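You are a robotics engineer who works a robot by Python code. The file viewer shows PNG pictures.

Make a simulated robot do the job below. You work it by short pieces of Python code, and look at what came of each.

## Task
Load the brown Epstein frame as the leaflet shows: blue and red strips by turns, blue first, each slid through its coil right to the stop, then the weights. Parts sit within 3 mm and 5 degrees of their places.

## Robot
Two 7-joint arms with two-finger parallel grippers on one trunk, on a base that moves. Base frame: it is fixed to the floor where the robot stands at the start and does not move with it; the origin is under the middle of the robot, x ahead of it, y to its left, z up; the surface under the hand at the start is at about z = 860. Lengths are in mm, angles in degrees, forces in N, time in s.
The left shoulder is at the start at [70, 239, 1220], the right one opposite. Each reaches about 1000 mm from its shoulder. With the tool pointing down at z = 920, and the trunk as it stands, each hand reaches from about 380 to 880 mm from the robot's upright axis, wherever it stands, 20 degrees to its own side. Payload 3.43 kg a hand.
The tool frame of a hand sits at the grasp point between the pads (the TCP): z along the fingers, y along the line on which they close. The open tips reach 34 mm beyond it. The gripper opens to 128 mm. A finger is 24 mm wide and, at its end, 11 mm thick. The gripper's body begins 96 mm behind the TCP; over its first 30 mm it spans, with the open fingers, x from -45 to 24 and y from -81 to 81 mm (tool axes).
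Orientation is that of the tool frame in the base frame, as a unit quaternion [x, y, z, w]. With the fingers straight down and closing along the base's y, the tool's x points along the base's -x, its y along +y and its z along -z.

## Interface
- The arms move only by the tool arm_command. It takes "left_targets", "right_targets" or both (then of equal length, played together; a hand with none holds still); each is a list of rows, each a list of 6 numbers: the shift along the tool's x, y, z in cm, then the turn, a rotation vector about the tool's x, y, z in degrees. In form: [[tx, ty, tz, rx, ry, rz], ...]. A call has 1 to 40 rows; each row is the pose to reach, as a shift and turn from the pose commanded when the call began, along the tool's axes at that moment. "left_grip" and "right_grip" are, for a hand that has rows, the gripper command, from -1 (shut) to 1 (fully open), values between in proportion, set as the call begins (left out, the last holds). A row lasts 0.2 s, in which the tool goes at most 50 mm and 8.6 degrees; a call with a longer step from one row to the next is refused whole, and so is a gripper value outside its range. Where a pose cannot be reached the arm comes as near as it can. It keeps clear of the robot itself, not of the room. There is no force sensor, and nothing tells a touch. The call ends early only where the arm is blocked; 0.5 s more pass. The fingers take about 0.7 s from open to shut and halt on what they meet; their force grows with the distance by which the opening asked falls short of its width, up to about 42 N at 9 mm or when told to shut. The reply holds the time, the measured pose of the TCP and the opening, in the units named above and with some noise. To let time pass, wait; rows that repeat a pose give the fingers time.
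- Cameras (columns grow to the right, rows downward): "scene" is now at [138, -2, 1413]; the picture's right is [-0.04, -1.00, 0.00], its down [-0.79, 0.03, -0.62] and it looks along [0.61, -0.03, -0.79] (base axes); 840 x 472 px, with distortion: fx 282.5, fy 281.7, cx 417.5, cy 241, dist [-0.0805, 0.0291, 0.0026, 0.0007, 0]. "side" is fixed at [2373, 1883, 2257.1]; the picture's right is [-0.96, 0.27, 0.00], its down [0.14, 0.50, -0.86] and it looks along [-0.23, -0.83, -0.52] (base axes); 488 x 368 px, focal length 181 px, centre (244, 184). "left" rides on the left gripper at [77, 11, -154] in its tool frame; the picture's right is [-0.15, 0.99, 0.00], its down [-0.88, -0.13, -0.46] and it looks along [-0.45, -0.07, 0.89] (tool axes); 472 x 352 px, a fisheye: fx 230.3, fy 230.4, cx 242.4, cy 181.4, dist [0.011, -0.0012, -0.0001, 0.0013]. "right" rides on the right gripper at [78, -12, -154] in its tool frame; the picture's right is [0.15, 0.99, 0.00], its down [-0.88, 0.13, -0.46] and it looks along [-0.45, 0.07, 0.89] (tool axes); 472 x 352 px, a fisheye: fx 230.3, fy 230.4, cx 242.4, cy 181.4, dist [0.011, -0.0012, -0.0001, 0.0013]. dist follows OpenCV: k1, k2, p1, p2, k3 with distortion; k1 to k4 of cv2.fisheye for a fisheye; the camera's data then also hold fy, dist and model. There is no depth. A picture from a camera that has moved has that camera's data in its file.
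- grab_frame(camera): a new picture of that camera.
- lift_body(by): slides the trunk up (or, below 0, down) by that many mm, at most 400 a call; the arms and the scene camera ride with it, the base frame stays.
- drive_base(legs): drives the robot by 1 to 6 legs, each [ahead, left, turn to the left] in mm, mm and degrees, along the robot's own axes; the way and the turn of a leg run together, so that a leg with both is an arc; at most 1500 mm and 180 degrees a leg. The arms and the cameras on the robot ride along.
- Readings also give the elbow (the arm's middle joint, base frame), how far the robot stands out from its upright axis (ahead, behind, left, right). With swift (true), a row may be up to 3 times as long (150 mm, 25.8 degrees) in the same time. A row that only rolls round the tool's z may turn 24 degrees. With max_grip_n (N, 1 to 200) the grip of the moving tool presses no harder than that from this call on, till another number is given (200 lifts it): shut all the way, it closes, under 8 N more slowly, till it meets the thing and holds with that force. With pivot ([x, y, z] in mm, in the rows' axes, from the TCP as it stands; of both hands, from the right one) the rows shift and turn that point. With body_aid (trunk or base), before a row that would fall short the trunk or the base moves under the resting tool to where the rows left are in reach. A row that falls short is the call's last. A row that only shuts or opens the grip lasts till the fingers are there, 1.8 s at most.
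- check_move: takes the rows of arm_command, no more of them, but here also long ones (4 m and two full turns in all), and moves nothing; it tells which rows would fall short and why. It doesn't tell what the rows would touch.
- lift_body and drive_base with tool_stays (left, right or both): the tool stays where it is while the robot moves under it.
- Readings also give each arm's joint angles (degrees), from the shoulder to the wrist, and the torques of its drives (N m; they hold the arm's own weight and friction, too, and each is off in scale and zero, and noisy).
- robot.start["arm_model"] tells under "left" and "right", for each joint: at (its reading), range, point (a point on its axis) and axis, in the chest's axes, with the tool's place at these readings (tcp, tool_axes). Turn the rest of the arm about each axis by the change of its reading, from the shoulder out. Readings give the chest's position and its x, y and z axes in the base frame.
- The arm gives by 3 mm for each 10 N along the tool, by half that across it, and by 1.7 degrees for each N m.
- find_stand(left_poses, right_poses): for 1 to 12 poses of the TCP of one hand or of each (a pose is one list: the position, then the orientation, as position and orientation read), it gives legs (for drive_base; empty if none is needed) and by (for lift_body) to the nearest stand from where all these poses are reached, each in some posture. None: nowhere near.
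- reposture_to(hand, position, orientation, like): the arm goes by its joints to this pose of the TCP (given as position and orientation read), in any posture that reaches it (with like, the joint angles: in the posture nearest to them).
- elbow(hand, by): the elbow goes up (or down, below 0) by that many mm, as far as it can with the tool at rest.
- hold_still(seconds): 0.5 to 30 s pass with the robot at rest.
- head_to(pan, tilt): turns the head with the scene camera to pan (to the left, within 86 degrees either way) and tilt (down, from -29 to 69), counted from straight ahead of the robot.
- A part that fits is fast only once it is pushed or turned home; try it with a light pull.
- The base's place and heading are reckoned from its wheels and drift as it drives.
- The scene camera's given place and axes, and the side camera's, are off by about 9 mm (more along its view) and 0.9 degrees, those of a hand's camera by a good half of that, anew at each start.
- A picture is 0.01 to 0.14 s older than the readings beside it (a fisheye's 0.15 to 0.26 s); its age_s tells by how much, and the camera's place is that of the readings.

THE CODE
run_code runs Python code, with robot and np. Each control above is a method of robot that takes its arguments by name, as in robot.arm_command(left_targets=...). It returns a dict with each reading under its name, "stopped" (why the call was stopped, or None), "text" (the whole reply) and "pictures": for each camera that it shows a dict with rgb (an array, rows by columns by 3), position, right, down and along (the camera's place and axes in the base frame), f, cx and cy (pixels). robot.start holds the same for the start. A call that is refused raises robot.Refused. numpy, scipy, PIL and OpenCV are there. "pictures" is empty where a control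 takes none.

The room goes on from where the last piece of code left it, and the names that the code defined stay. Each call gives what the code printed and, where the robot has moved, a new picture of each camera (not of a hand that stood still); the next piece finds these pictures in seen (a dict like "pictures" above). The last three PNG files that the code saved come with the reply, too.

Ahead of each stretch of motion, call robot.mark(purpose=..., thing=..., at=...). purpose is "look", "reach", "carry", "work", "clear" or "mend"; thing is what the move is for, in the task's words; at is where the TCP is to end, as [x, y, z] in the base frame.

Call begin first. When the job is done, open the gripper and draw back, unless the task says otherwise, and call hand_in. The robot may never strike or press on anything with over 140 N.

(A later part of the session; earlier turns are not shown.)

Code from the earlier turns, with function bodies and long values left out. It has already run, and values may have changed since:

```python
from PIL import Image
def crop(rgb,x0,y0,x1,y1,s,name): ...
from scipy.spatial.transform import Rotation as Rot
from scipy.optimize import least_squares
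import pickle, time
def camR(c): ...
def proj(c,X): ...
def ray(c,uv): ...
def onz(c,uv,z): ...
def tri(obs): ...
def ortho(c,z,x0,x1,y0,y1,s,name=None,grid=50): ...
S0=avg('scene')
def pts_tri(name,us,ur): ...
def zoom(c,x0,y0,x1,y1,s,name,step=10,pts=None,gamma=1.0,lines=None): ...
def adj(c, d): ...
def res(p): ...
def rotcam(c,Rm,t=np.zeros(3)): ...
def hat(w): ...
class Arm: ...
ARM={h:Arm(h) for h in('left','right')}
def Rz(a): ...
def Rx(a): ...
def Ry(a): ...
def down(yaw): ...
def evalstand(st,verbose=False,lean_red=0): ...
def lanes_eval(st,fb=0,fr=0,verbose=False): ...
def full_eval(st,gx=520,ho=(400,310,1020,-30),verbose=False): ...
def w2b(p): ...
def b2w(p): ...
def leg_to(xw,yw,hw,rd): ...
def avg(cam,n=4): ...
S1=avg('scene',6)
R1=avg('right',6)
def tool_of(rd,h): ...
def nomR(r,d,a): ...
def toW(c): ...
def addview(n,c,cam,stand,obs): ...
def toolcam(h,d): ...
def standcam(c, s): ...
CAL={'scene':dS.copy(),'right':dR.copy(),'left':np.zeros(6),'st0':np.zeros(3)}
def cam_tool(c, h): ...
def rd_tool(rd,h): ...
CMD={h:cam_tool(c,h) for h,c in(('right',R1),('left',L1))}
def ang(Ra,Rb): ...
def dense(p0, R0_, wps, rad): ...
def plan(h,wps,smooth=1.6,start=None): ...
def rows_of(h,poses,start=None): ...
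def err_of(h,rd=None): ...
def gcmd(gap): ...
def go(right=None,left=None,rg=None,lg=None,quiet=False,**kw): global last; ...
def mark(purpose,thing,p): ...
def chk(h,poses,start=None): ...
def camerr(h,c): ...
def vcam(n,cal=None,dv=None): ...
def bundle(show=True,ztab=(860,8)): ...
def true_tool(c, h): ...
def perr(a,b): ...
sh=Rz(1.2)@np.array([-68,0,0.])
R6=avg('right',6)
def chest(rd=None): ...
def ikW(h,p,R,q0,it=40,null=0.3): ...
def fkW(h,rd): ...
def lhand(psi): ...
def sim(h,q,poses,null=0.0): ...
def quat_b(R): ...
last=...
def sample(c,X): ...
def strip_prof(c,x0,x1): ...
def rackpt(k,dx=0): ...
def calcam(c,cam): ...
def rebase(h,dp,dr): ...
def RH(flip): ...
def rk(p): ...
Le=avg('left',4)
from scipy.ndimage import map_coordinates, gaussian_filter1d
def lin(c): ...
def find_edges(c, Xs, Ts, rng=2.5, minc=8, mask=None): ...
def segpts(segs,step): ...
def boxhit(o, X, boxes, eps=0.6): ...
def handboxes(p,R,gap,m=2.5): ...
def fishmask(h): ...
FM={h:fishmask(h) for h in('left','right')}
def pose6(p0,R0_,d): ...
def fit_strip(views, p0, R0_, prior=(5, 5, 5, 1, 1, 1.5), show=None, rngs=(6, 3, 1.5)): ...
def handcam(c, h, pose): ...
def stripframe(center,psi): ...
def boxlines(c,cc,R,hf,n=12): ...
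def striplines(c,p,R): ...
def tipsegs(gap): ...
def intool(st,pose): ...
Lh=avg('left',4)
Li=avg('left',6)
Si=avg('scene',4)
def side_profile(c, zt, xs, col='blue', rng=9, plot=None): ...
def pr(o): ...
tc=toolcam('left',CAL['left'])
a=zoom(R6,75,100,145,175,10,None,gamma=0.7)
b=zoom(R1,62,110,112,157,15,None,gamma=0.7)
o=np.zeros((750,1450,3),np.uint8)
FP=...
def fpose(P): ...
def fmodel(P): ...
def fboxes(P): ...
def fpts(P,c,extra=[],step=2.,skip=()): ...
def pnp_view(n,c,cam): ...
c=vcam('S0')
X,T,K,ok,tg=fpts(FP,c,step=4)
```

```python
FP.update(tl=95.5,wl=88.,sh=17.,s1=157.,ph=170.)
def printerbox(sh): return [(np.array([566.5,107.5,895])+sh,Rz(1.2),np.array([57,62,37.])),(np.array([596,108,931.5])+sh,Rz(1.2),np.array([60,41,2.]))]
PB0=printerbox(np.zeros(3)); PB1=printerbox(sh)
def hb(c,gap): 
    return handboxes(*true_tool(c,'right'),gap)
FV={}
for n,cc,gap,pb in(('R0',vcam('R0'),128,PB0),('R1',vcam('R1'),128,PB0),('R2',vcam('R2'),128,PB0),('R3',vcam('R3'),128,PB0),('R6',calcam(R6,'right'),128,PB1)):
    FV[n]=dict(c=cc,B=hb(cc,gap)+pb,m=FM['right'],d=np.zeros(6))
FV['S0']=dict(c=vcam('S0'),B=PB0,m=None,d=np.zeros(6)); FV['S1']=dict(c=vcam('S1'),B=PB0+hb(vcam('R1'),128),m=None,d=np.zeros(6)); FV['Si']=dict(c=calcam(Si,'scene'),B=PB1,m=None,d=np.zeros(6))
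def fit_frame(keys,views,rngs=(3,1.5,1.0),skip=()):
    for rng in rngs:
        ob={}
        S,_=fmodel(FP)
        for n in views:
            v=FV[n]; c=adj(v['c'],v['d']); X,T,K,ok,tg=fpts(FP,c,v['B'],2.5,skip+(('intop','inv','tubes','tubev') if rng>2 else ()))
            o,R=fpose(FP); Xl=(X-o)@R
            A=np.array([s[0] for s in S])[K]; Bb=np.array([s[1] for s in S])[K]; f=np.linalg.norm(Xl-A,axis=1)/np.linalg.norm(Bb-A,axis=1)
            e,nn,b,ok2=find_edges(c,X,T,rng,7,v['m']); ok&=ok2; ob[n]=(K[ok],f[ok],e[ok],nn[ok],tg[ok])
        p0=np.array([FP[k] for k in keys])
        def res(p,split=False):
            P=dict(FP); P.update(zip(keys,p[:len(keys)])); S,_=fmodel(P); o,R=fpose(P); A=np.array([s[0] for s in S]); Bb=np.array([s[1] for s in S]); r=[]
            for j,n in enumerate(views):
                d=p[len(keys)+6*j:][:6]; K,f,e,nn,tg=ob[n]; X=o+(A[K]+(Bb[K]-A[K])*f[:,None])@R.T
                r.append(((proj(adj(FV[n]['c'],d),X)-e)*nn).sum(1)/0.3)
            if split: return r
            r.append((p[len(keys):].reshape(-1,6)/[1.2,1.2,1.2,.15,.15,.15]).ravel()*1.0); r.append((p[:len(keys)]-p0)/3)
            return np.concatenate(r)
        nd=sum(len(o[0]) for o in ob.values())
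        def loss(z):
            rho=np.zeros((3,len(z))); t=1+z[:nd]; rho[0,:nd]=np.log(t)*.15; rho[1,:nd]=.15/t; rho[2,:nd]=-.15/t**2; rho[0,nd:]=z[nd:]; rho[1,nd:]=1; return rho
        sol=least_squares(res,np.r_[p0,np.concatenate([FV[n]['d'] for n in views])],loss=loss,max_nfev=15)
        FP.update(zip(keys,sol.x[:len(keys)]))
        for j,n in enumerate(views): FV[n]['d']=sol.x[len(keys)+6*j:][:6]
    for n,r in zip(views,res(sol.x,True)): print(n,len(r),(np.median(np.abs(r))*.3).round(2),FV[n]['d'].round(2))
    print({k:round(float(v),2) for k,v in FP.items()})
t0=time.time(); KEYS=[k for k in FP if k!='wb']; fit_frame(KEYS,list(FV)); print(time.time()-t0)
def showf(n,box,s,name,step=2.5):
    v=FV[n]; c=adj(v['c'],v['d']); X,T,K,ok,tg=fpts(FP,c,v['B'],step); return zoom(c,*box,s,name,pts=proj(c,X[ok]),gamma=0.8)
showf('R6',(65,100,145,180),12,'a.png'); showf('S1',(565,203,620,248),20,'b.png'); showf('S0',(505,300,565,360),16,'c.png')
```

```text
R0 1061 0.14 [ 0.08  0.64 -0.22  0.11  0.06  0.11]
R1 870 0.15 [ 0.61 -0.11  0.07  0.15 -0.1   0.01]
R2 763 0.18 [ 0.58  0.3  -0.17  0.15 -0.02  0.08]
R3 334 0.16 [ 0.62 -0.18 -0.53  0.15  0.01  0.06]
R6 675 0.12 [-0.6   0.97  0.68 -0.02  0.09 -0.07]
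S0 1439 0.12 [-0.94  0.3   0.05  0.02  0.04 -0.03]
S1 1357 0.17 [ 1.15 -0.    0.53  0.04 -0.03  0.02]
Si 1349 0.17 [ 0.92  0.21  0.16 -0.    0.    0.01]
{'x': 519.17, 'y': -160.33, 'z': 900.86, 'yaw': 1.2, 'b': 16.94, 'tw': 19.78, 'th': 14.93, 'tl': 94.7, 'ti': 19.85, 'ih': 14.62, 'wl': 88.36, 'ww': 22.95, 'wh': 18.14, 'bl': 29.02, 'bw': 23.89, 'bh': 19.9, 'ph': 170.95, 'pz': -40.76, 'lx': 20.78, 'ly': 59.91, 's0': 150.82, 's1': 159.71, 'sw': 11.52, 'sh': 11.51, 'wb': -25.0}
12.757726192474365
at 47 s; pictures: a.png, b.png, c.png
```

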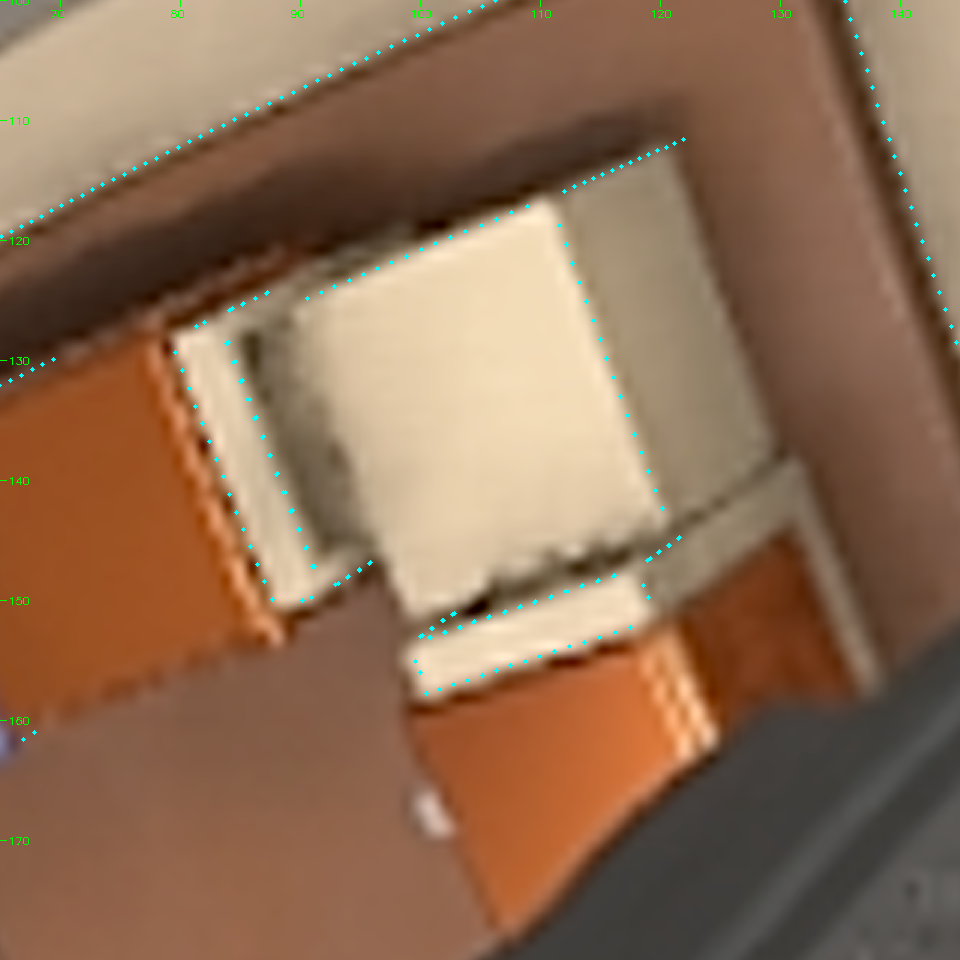

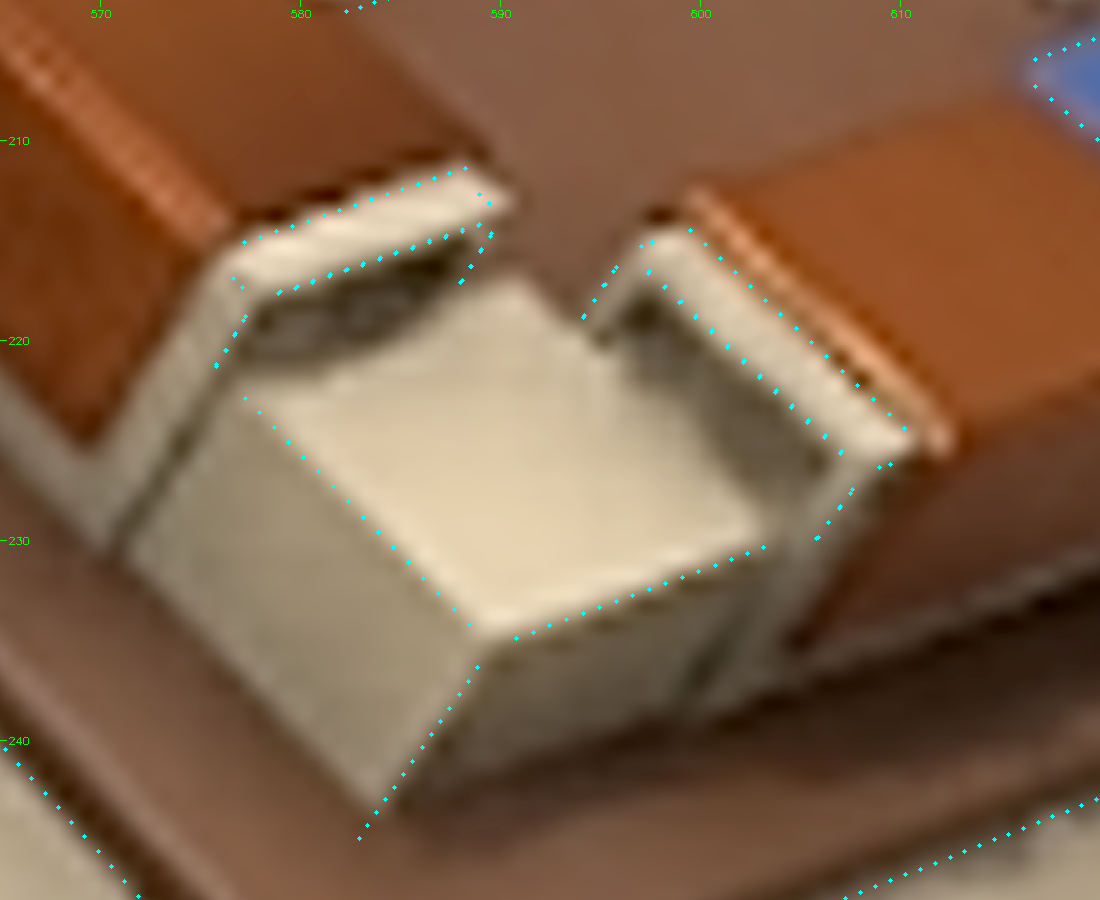

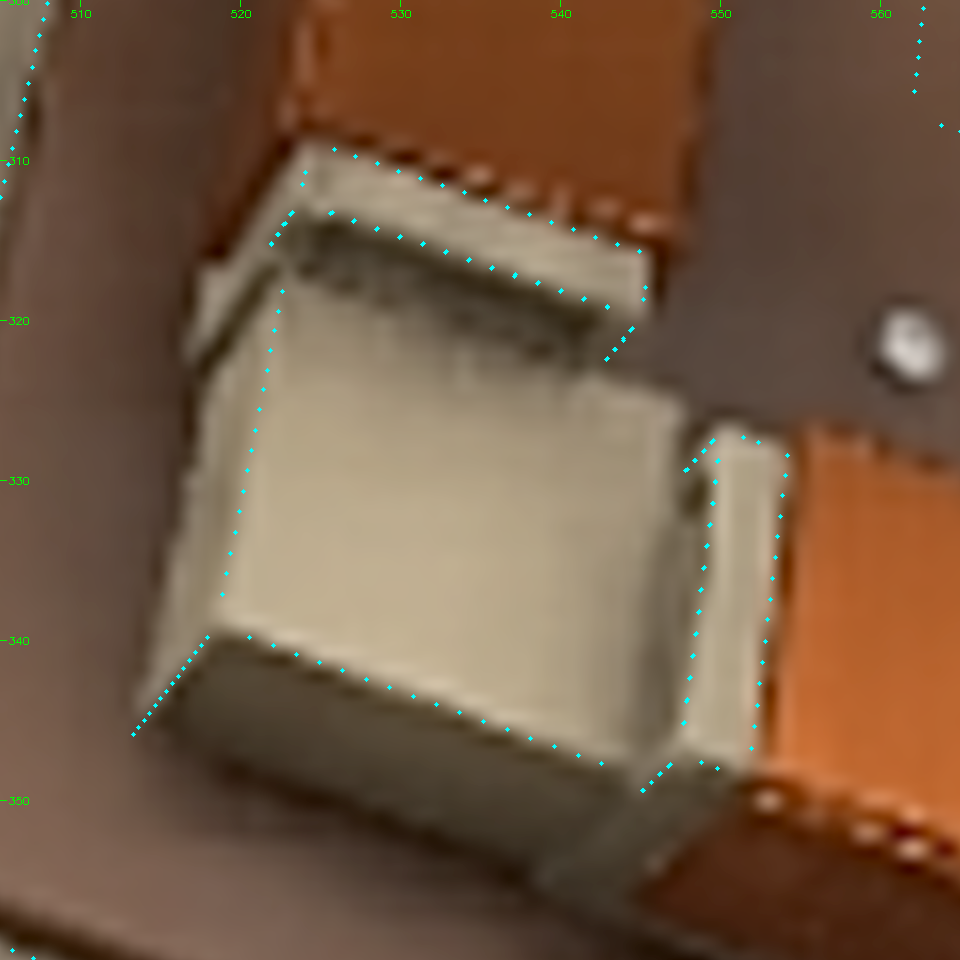

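```python
_fm=fmodel
def fmodel(P):
    S,B=_fm(P); g=type('o',(),P)
    S=[s for s in S if s[2] not in('inv','intop')]
    for sx in(-1,1):
        S.append((np.array([sx*g.ph,-g.ph+3,g.tz]),np.array([sx*g.ph,g.ph-3,g.tz]),'plateb')); S.append((np.array([-g.ph+3,sx*g.ph,g.tz]),np.array([g.ph-3,sx*g.ph,g.tz]),'plateb'))
    B.append((np.array([0,0,(g.pz+g.tz)/2]),np.eye(3),np.array([g.ph,g.ph,(g.pz-g.tz)/2])))
    return S,B
def fpts(P,c,extra=[],step=2.,skip=()):
    S,B=fmodel(P); o,R=fpose(P)
    X,T,K=segpts([s[:2] for s in S],step); tags=np.array([s[2] for s in S])[K]
    cl=R.T@(c['position']-o); nrm=np.where(np.abs(X[:,:2])>P['ph']-.01,np.sign(X[:,:2]),0); facing=((cl[:2]-X[:,:2])*nrm).sum(1)>0
    bad=((tags=='plate')&facing)|((tags=='plateb')&~facing)
    X=o+X@R.T; T=T@R.T
    ok=~boxhit(c['position'],X,[(o+R@cc,R,h-0.15) for cc,_,h in B]+list(extra),0.3)&~bad&~np.isin(tags,skip)
    return X,T,K,ok,tags
FP.update(ti=17.,ih=12.,pz=-34.,tz=-41.,ly=53.,lx=20.3,sh=13.)
KEYS=[k for k in FP if k not in('wb','ti','ih')]
fit_frame(KEYS,list(FV),(2,1.2,1.0))
showf('R2',(0,0,200,215),5,'a.png'); showf('S0',(490,215,720,435),5.5,'b.png',4)
for n in('R2','R3','R6'): print(n,true_tool(adj(FV[n]['c'],FV[n]['d']),'right')[0].round(1))
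```

```text
R0 968 0.11 [-0.16 -0.03  0.01  0.01 -0.01  0.06]
R1 786 0.11 [ 1.07 -0.17 -1.12 -0.06 -0.06  0.07]
R2 718 0.12 [-0.09  0.27 -0.37  0.02  0.01  0.07]
R3 330 0.11 [ 0.08 -0.23 -0.69 -0.03  0.08 -0.02]
R6 603 0.12 [-0.55  0.88  0.98 -0.13  0.08 -0.11]
S0 1411 0.11 [-0.56  0.26  0.53  0.03  0.07 -0.07]
S1 1259 0.12 [ 0.39  0.13  0.59  0.07  0.   -0.01]
Si 1249 0.13 [ 0.36  0.31  0.11  0.04  0.02 -0.  ]
{'x': 519.74, 'y': -160.53, 'z': 901.12, 'yaw': 1.2, 'b': 16.93, 'tw': 19.84, 'th': 14.89, 'tl': 94.63, 'ti': 17.0, 'ih': 12.0, 'wl': 88.31, 'ww': 22.95, 'wh': 18.18, 'bl': 29.01, 'bw': 23.87, 'bh': 19.98, 'ph': 170.01, 'pz': -33.97, 'lx': 20.18, 'ly': 52.7, 's0': 150.88, 's1': 159.74, 'sw': 11.54, 'sh': 11.57, 'wb': -25.0, 'tz': -43.23}
R2 [ 558.7  104.6 1032.2]
R3 [566.1 109.  932.6]
R6 [ 437.   170.  1071.2]
at 47 s; pictures: a.png, b.png
```

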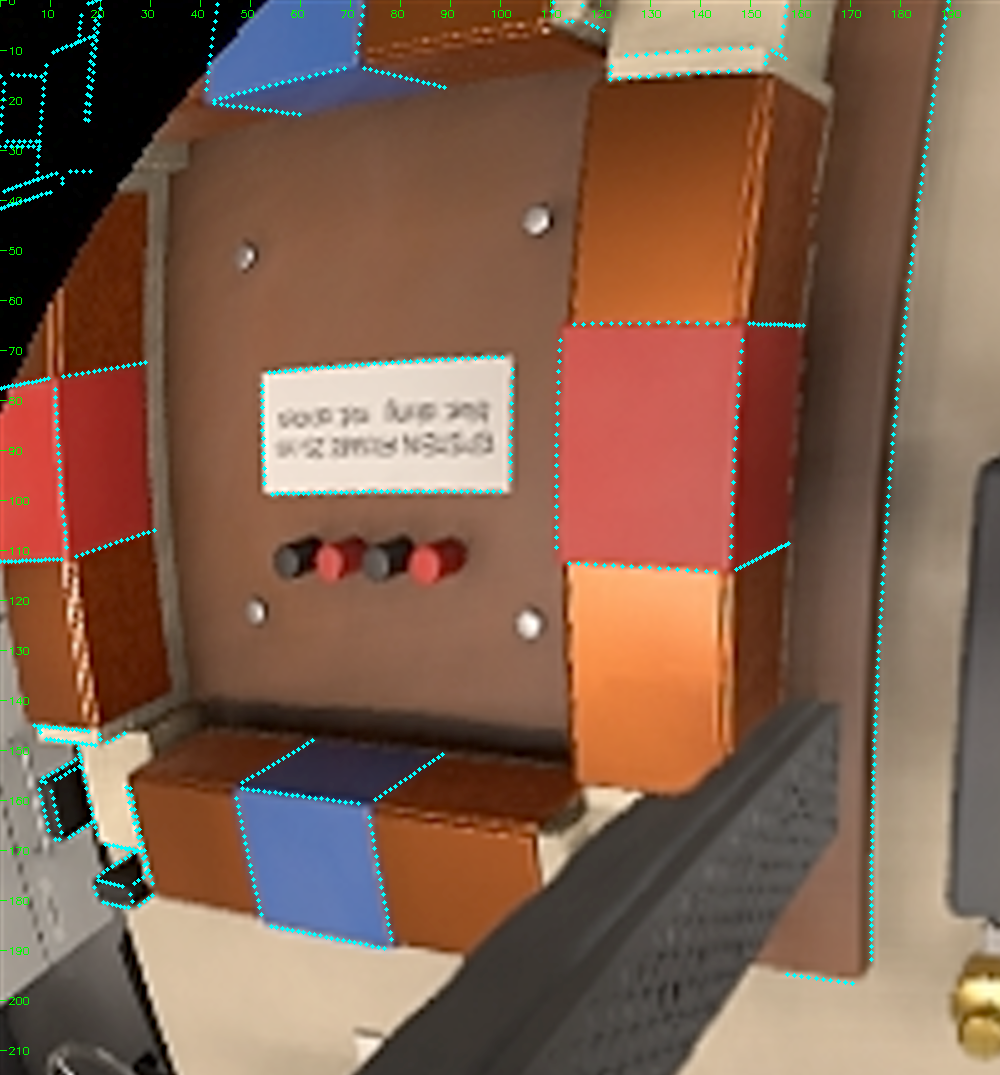

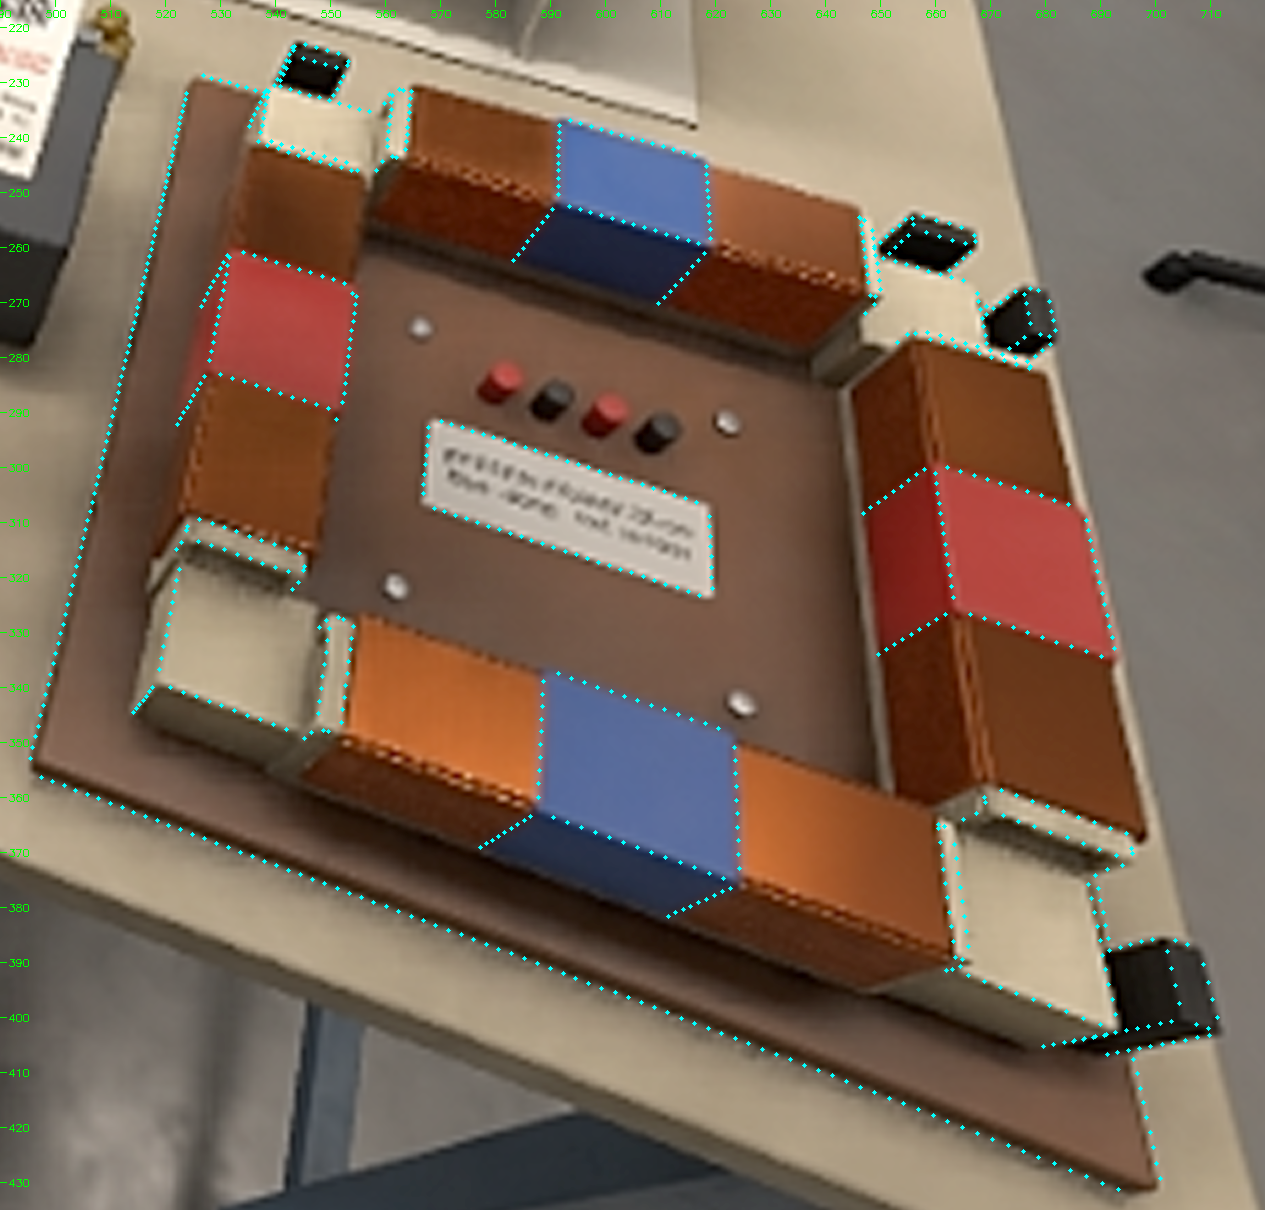

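```python
FO,FR_=fpose(FP)
LANES={'B0':((-125,0),-90),'B1':((125,0),-90),'R0':((0,125),0),'R1':((0,-125),0)}
def laneframe(L):
    (x,y),a=LANES[L]; return FO+FR_@[x,y,0],FR_@Rz(a)
def tool_for(L,s_tail,w,h,pitch=0,yaw=0,grip=None,roll=0):
    # tail centre (mid-plane) at (s_tail,w,h) in the lane; pitch>0 lifts the nose
    g=grip or GRIP; o,R=laneframe(L); Rs=R@Rz(yaw)@Ry(-pitch-g['droop'])@Rx(roll); Rtool=Rs@down(180 if g['flip'] else 0)
    tail=o+R@[s_tail,w,h]; return tail-Rtool@np.array([(-1 if g['flip'] else 1)*g['tx'],0,g['z']]),Rtool
GRIP=dict(flip=0,tx=10.0,z=28.3,droop=0.15)
L='B0'
P1=tool_for(L,-407,0,6); Pa=tool_for(L,-412,0,75)
pl=plan('right',[(Pa[0],Pa[1],30),(*tool_for(L,-410,0,25),18),(P1[0],P1[1],10)],2)
chk('right',pl); print(len(pl),P1[0])
mark('carry','blue strip 1, to the near blue coil',P1[0])
go(right=pl)
Sj=avg('scene',6); Rj=avg('right',6); Lj=avg('left',4)
print(camerr('right',Rj))
zoom(Sj,470,190,640,310,8,'a.png',gamma=0.8); zoom(Lj,140,20,240,240,5,'b.png',gamma=0.8)
```

```text
every row is in reach
13 [386.45526304 233.84146725 935.44508291]
right cmd [386.5 233.8 935.4] rd-cmd [ 2.8  2.2 -0.4] [ 0.38 -0.28  0.4 ] gap 28.8 q [88, 41, -97, 124, -96, 84, -26] chest z 1225.7
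(array([ 2.22,  1.75, -1.81]), array([ 0.395, -0.262,  0.187]))
at 51 s; pictures: scene, right, side, a.png, b.png
```

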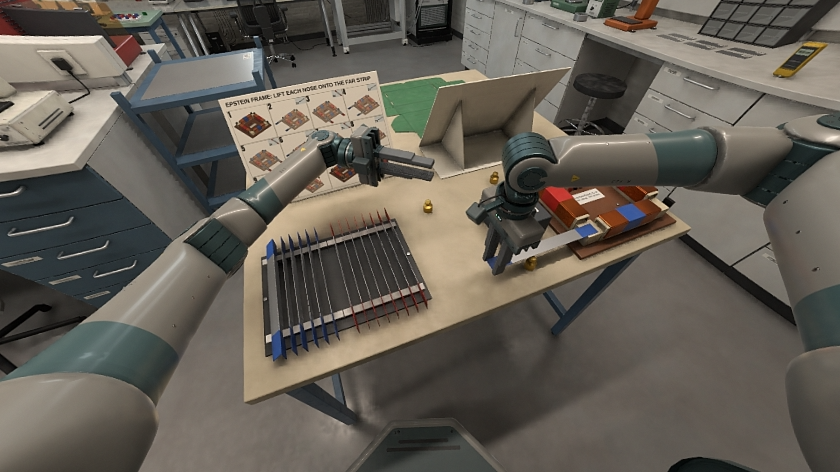

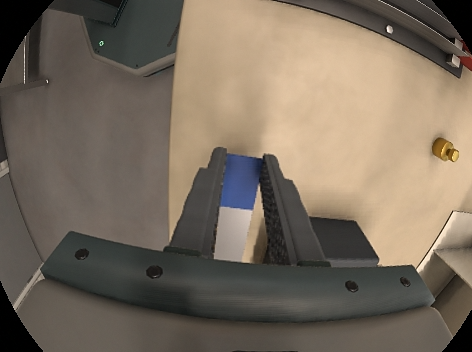

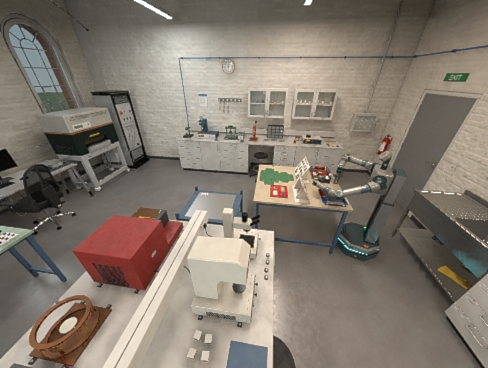

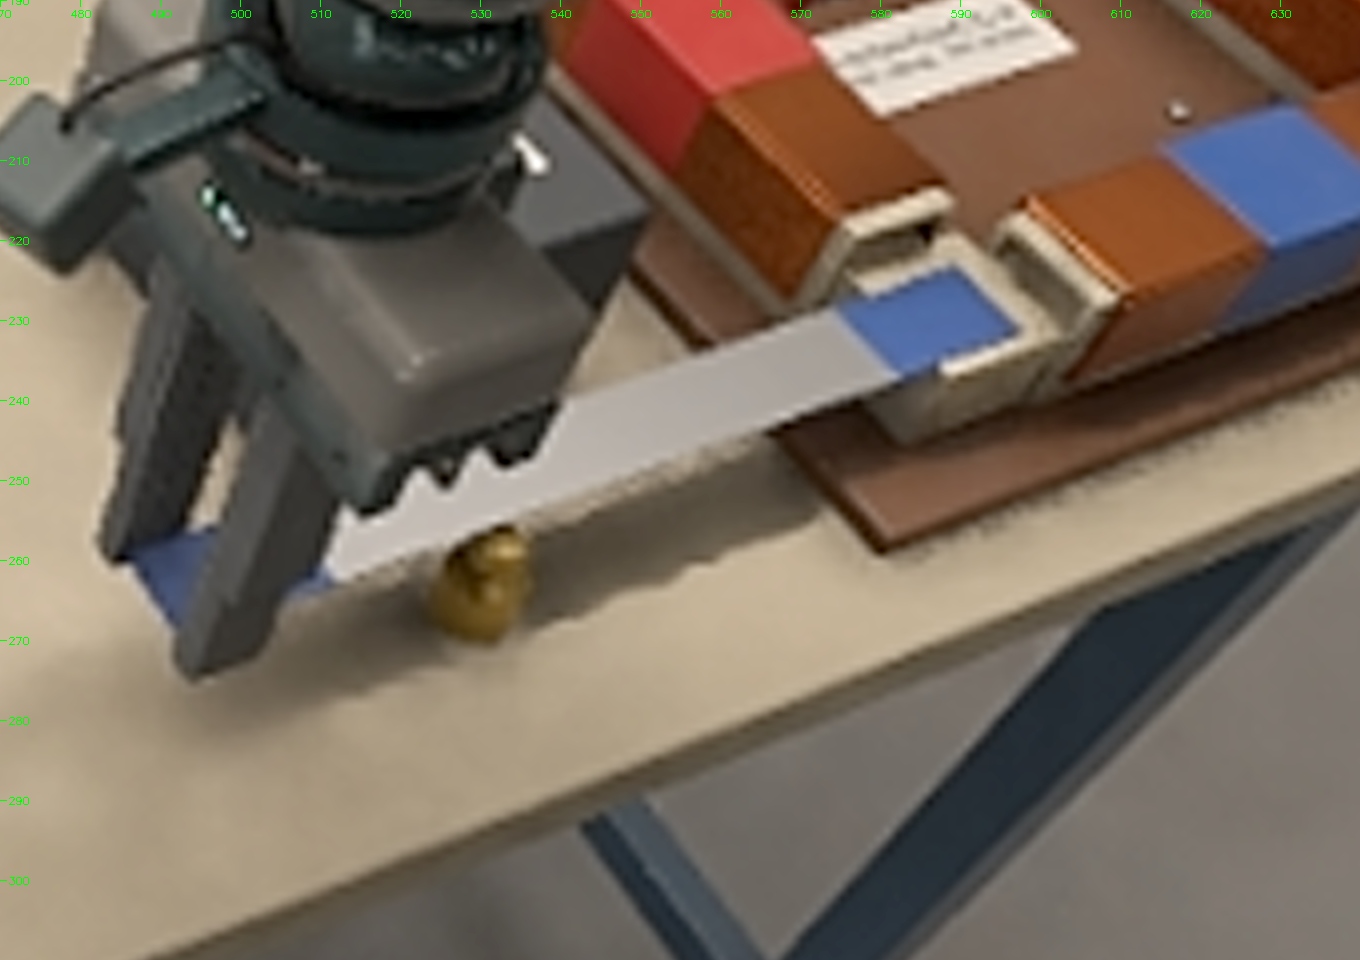

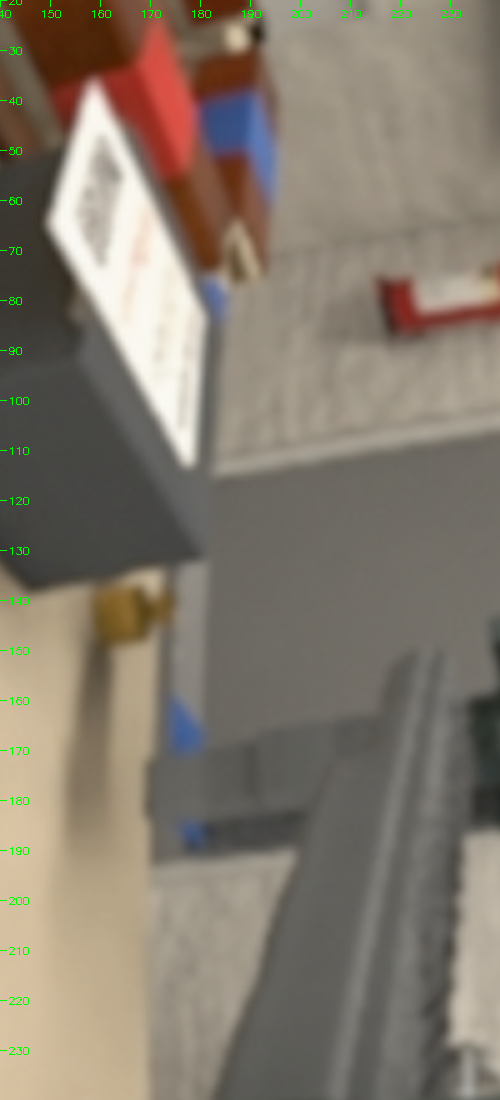

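```python
def segbox(a,b,r):
    z=(b-a)/np.linalg.norm(b-a); x=np.cross(z,[0.1,0.2,1]); x/=np.linalg.norm(x); return ((a+b)/2,np.array([x,np.cross(z,x),z]).T,np.array([r,r,np.linalg.norm(b-a)/2+r]))
def armboxes(h,rd=None,gap=None):
    rd=rd or last; o,Rc=chest(rd); _,_,pts,_=ARM[h].fk(np.array(rd[h+'_joint angles'])); pts=pts@Rc.T+o; p,R=rd_tool(rd,h)
    return handboxes(p,R,rd[h+'_finger_gap'] if gap is None else gap,4)+[segbox(pts[3],pts[5],52),segbox(pts[1],pts[3],60),(p+R@[-10,0,-150],R,np.array([40,84,28.])),(p+R@[0,0,-200],R,np.array([48,48,50.]))]
PLACED=[]  # boxes of strips laid so far
def pnp(c,B,m=None,prior=(2,2,2,.2,.2,.2),skip=(),rngs=(2.5,1.2,0.9),ret=False):
    d=np.zeros(6)
    for rng in rngs:
        cc=adj(c,d); X,T,K,ok,tg=fpts(FP,cc,B,2.5,skip); e,nn,b,ok2=find_edges(cc,X,T,rng,7,m); ok&=ok2; X,e,nn=X[ok],e[ok],nn[ok]; nd=len(X)
        if nd<20: print('pnp: few points',nd); return (c,None) if ret else c
        def loss(z):
            rho=np.zeros((3,len(z))); t=1+z[:nd]; rho[0,:nd]=np.log(t)*.15; rho[1,:nd]=.15/t; rho[2,:nd]=-.15/t**2; rho[0,nd:]=z[nd:]; rho[1,nd:]=1; return rho
        sol=least_squares(lambda d:np.r_[((proj(adj(c,d),X)-e)*nn).sum(1)/0.3,d/np.array(prior)],d,loss=loss); d=sol.x
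    info=(nd,round(float(np.median(np.abs(sol.fun[:nd]))*.3),2),d.round(2).tolist())
    return (adj(c,d),info) if ret else adj(c,d)
def meas_tool(h,c,rd=None):
    a=rd_tool(rd or last,h); b=cam_tool(c,h); return (a[0]+b[0])/2,Rot.from_matrix([a[1],b[1]]).mean().as_matrix()
def strip_from_tool(pose,g=None):
    g=g or GRIP; p,R=pose; Rs=R@down(180 if g['flip'] else 0).T@Ry(g['droop'])
    return p+R@[(-1 if g['flip'] else 1)*g['tx'],0,g['z']]+Rs@[0,0,0.55],Rs
def inlane(L,st):
    o,R=laneframe(L); p,Rs=st; p=p-Rs@[0,0,.55]
    return dict(tail=(R.T@(p-o)).round(2).tolist(),nose=(R.T@(p+Rs@[300,0,0]-o)).round(2).tolist(),roll=round(float(np.degrees((R.T@Rs)[2,1])),2))
def stripbox(st): return (st[0]+st[1]@[150,0,-.5],st[1],np.array([151,16,1.]))
mt=meas_tool('right',Rj); st0=strip_from_tool(mt); print('readings',inlane(L,st0))
BA=armboxes('right')+armboxes('left')+PB1
cs,info=pnp(calcam(Sj,'scene'),BA+[stripbox(st0)],ret=True); print(info)
st,d,n,e=fit_strip([(cs,BA,None,1)],*st0,prior=(.3,.6,.6,.1,.3,.3),rngs=(2.5,1.2,1),show='a.png'); print(d.round(2),n,e,inlane(L,st))
cr=handcam(Rj,'right',CMD['right']); s2,d,n,e=fit_strip([(cr,handboxes(*CMD['right'],29,1),FM['right'],1)],*strip_from_tool(CMD['right']),prior=(5,5,5,.5,3,1.5),rngs=(2,1.5)); print(n,e,intool(s2,CMD['right']))
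X,T,K,ok,tg=fpts(FP,cs,BA+[stripbox(st)],2.5)
zoom(Sj,560,205,620,250,20,'b.png',gamma=0.8,pts=proj(cs,X[ok]),lines=striplines(cs,*st),step=5)
```

```text
readings {'tail': [-409.11, 2.61, 4.94], 'nose': [-109.12, 4.17, 2.94], 'roll': 0.28}
(284, 0.14, [0.39, 0.77, 0.14, 0.04, 0.02, -0.07])
[-0.03 -0.93 -0.11  0.    0.09 -0.18] [102] 0.07015770130594738 {'tail': [-409.14, 1.69, 4.82], 'nose': [-109.15, 2.31, 2.37], 'roll': 0.28}
[52] 0.12027821741719485 (array([ 9.96, -0.22, 27.89]), array([-0.  ,  0.21, -0.05]))
at 51 s; pictures: a.png, b.png
```

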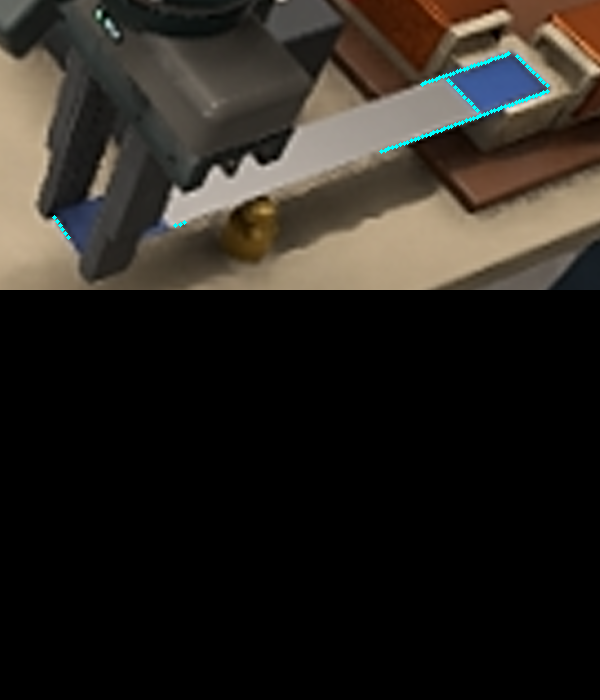

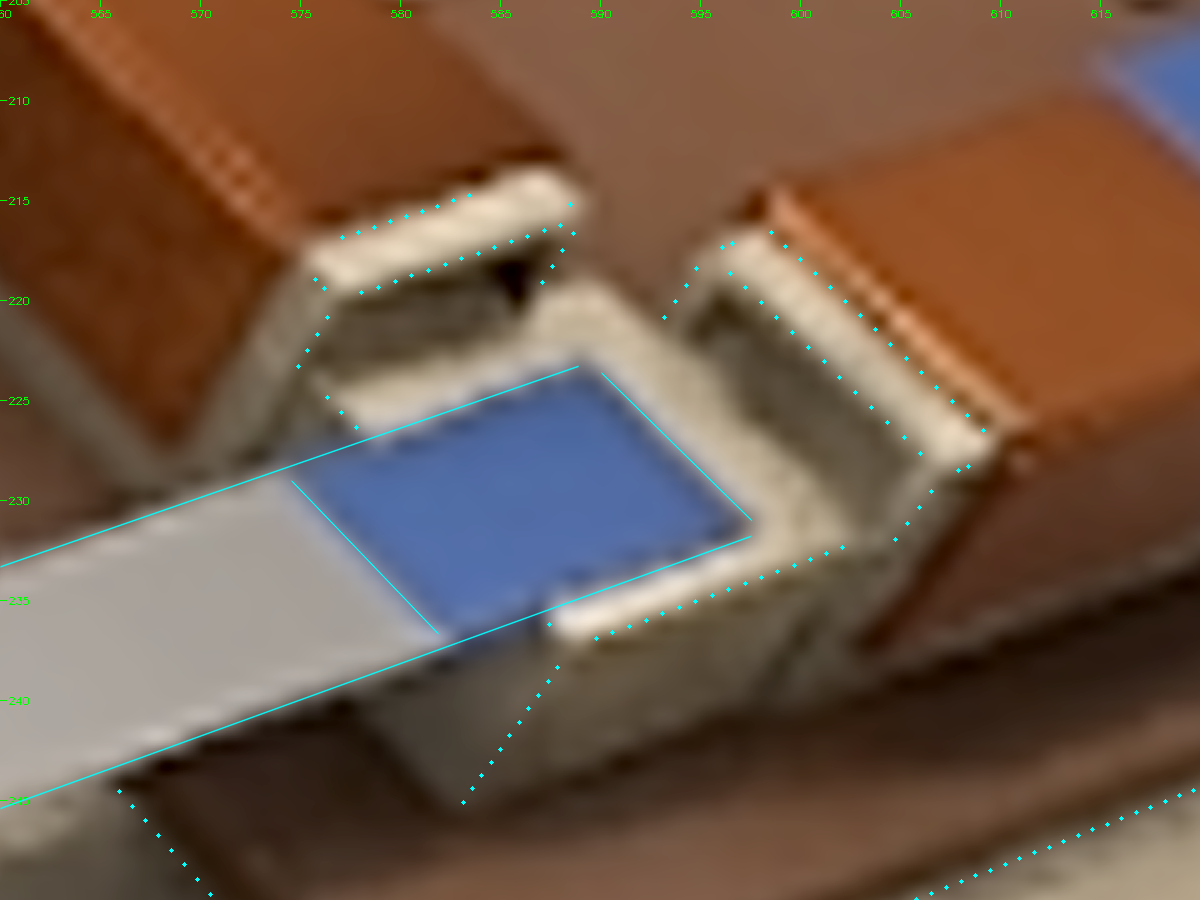

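```python
COR={L:dict(s=0,w=0,h=0,pitch=0,yaw=0) for L in LANES}
def lp(L,s,w=0,h=6,pitch=0,yaw=0):
    c=COR[L]; return tool_for(L,s+c['s'],w+c['w'],h+c['h'],pitch+c['pitch'],yaw+c['yaw'])
def lane_meas(L,show=True,box=None):
    global Sx,Rx_,csx,stx
    Sx=avg('scene',5); Rx_=avg('right',3)
    mt=meas_tool('right',Rx_); st0=strip_from_tool(mt); print('readings',inlane(L,st0))
    BA=armboxes('right')+armboxes('left')+PB1
    csx,info=pnp(calcam(Sx,'scene'),BA+[stripbox(st0)]+PLACED,ret=True)
    stx,d,n,e=fit_strip([(csx,BA+fboxes(FP),None,1)],*st0,prior=(.3,.6,.6,.1,.3,.3),rngs=(2.5,1.2,1)); r=inlane(L,stx); print('scene   ',r,n,round(e,2),info)
    if show:
        u=proj(csx,stx[0]+stx[1]@[290,0,0]); X,T,K,ok,tg=fpts(FP,csx,BA+[stripbox(stx)],2.5)
        a=zoom(Sx,u[0]-25,u[1]-22,u[0]+25,u[1]+22,13,None,gamma=0.8,pts=proj(csx,X[ok]),lines=striplines(csx,*stx),step=5); b=zoom(Sx,u[0]-25,u[1]-22,u[0]+25,u[1]+22,13,None,gamma=0.8,step=0)
        Image.fromarray(np.hstack([a,b])).save('a.png')
    return r
COR['B0'].update(s=2,w=-2.0,yaw=-0.12,h=1,pitch=0.4)
go(right=plan('right',[(*lp('B0',-400),5)],1))
r=lane_meas('B0')
```

```text
right cmd [384.6 225.  936.5] rd-cmd [ 1.7  2.5 -1.4] [ 0.59 -0.15 -0.05] gap 28.8 q [88, 42, -97, 124, -96, 84, -27] chest z 1225.7
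readings {'tail': [-399.78, -0.22, 6.17], 'nose': [-99.78, -1.34, 5.42], 'roll': 0.13}
scene    {'tail': [-399.8, -1.43, 5.32], 'nose': [-99.8, -2.86, 4.1], 'roll': 0.13} [97] 0.05 (267, 0.16, [0.44, 0.56, 0.14, 0.05, 0.01, -0.05])
at 52 s; pictures: scene, right, side, a.png
```

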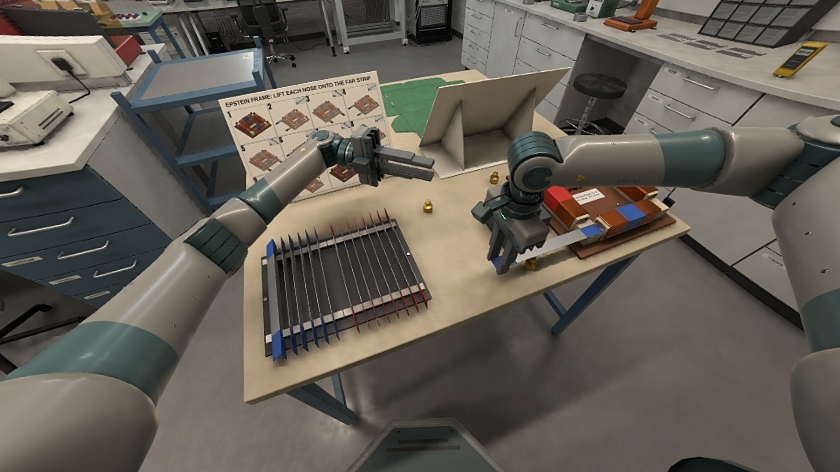

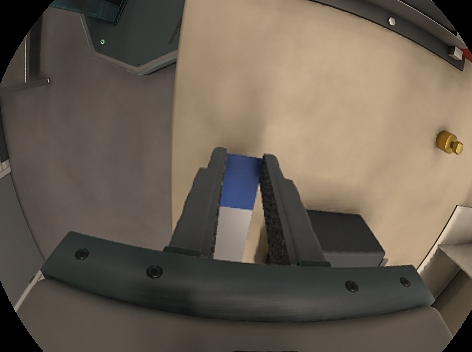

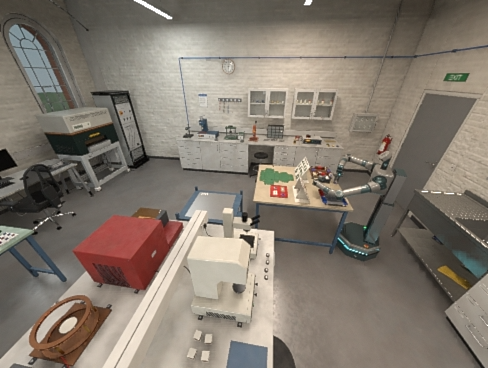

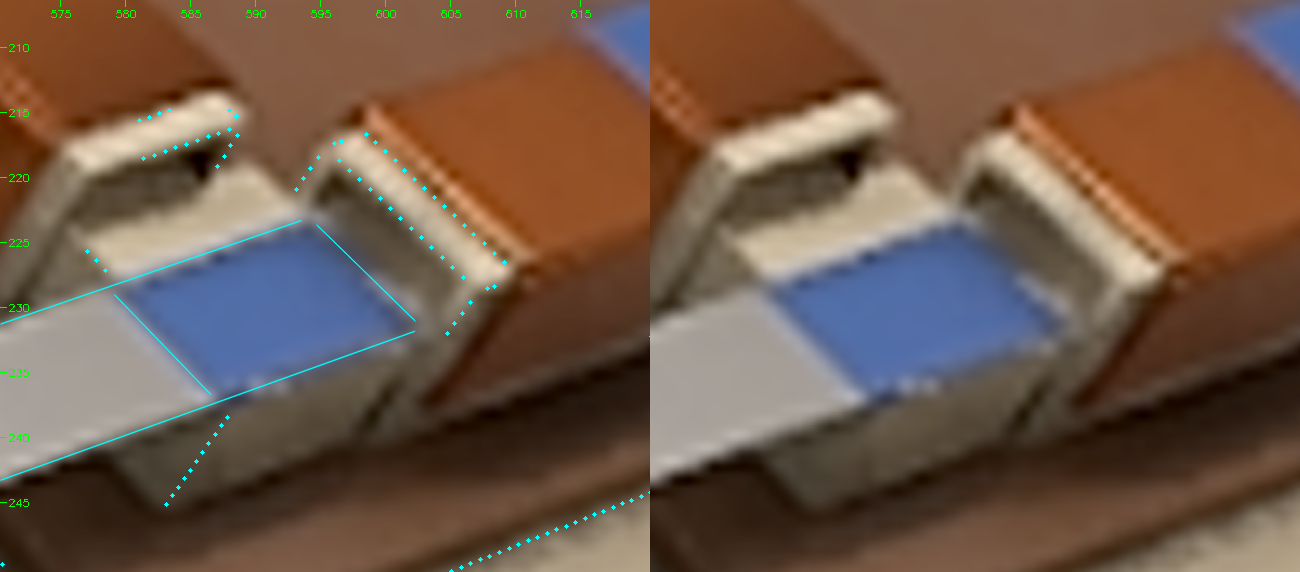

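```python
COR['B0'].update(w=-0.6,yaw=0.17,h=1.3,pitch=0.55)
go(right=[lp('B0',-400),lp('B0',-398.5),lp('B0',-397)])
r=lane_meas('B0')
```

```text
right cmd [386.1 222.1 936.8] rd-cmd [ 1.2  0.1 -1. ] [0.44 0.04 0.08] gap 28.8 q [88, 42, -97, 123, -96, 84, -28] chest z 1225.7
readings {'tail': [-395.42, 0.89, 6.19], 'nose': [-95.42, 2.01, 6.72], 'roll': -0.08}
scene    {'tail': [-395.43, 0.86, 4.87], 'nose': [-95.43, 0.77, 5.33], 'roll': -0.08} [93] 0.07 (277, 0.13, [0.29, 0.82, 0.0, 0.04, 0.02, -0.08])
at 53 s; pictures: scene, right, side, a.png
```

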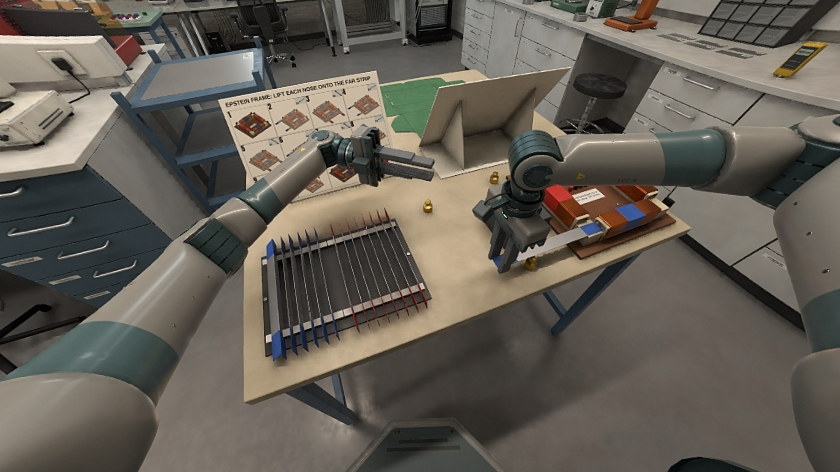

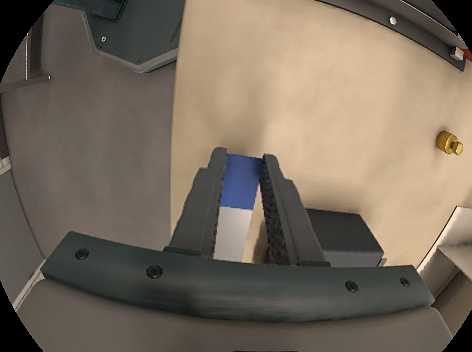

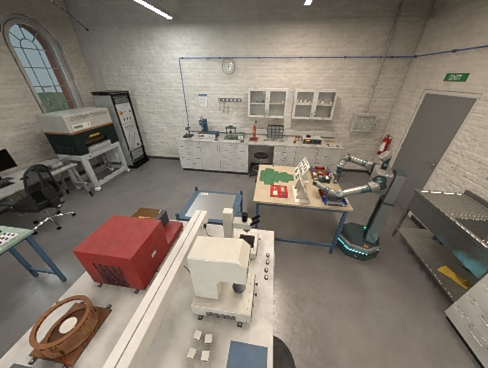

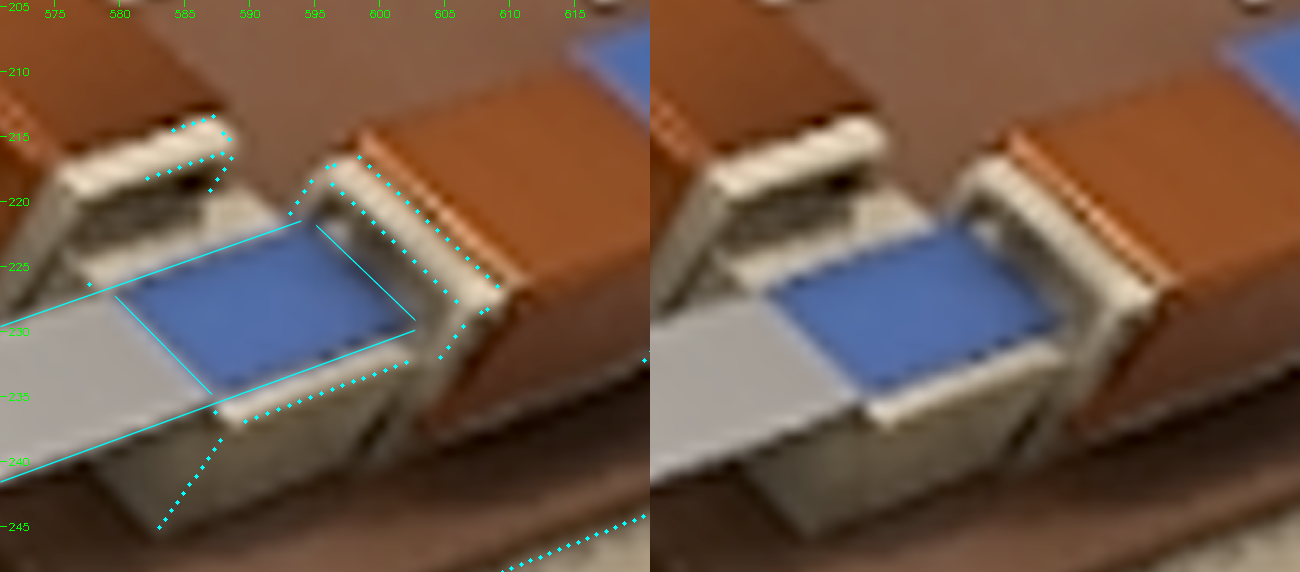

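```python
COR['B0'].update(w=-1.0)
mark('work','blue strip 1, through the near blue coil',lp('B0',-170,0,3)[0])
go(right=plan('right',[(*lp('B0',-377),5)],1))
print(last['right_joint torques'])
r=lane_meas('B0')
```

```text
right cmd [386.1 202.1 936.8] rd-cmd [ 0.9  0.7 -0.1] [0.44 0.04 0.08] gap 28.8 q [88, 44, -97, 123, -96, 84, -31] chest z 1225.7
[21.29, -1.89, 8.6, 1.15, -0.02, 0.14, -0.03]
readings {'tail': [-376.13, 0.41, 7.38], 'nose': [-76.14, 1.61, 7.85], 'roll': -0.07}
scene    {'tail': [-376.13, -1.54, 6.31], 'nose': [-76.14, -0.33, 6.71], 'roll': -0.07} [66] 0.04 (255, 0.13, [0.44, 0.86, -0.12, 0.05, 0.02, -0.07])
at 54 s; pictures: scene, right, side, a.png
```

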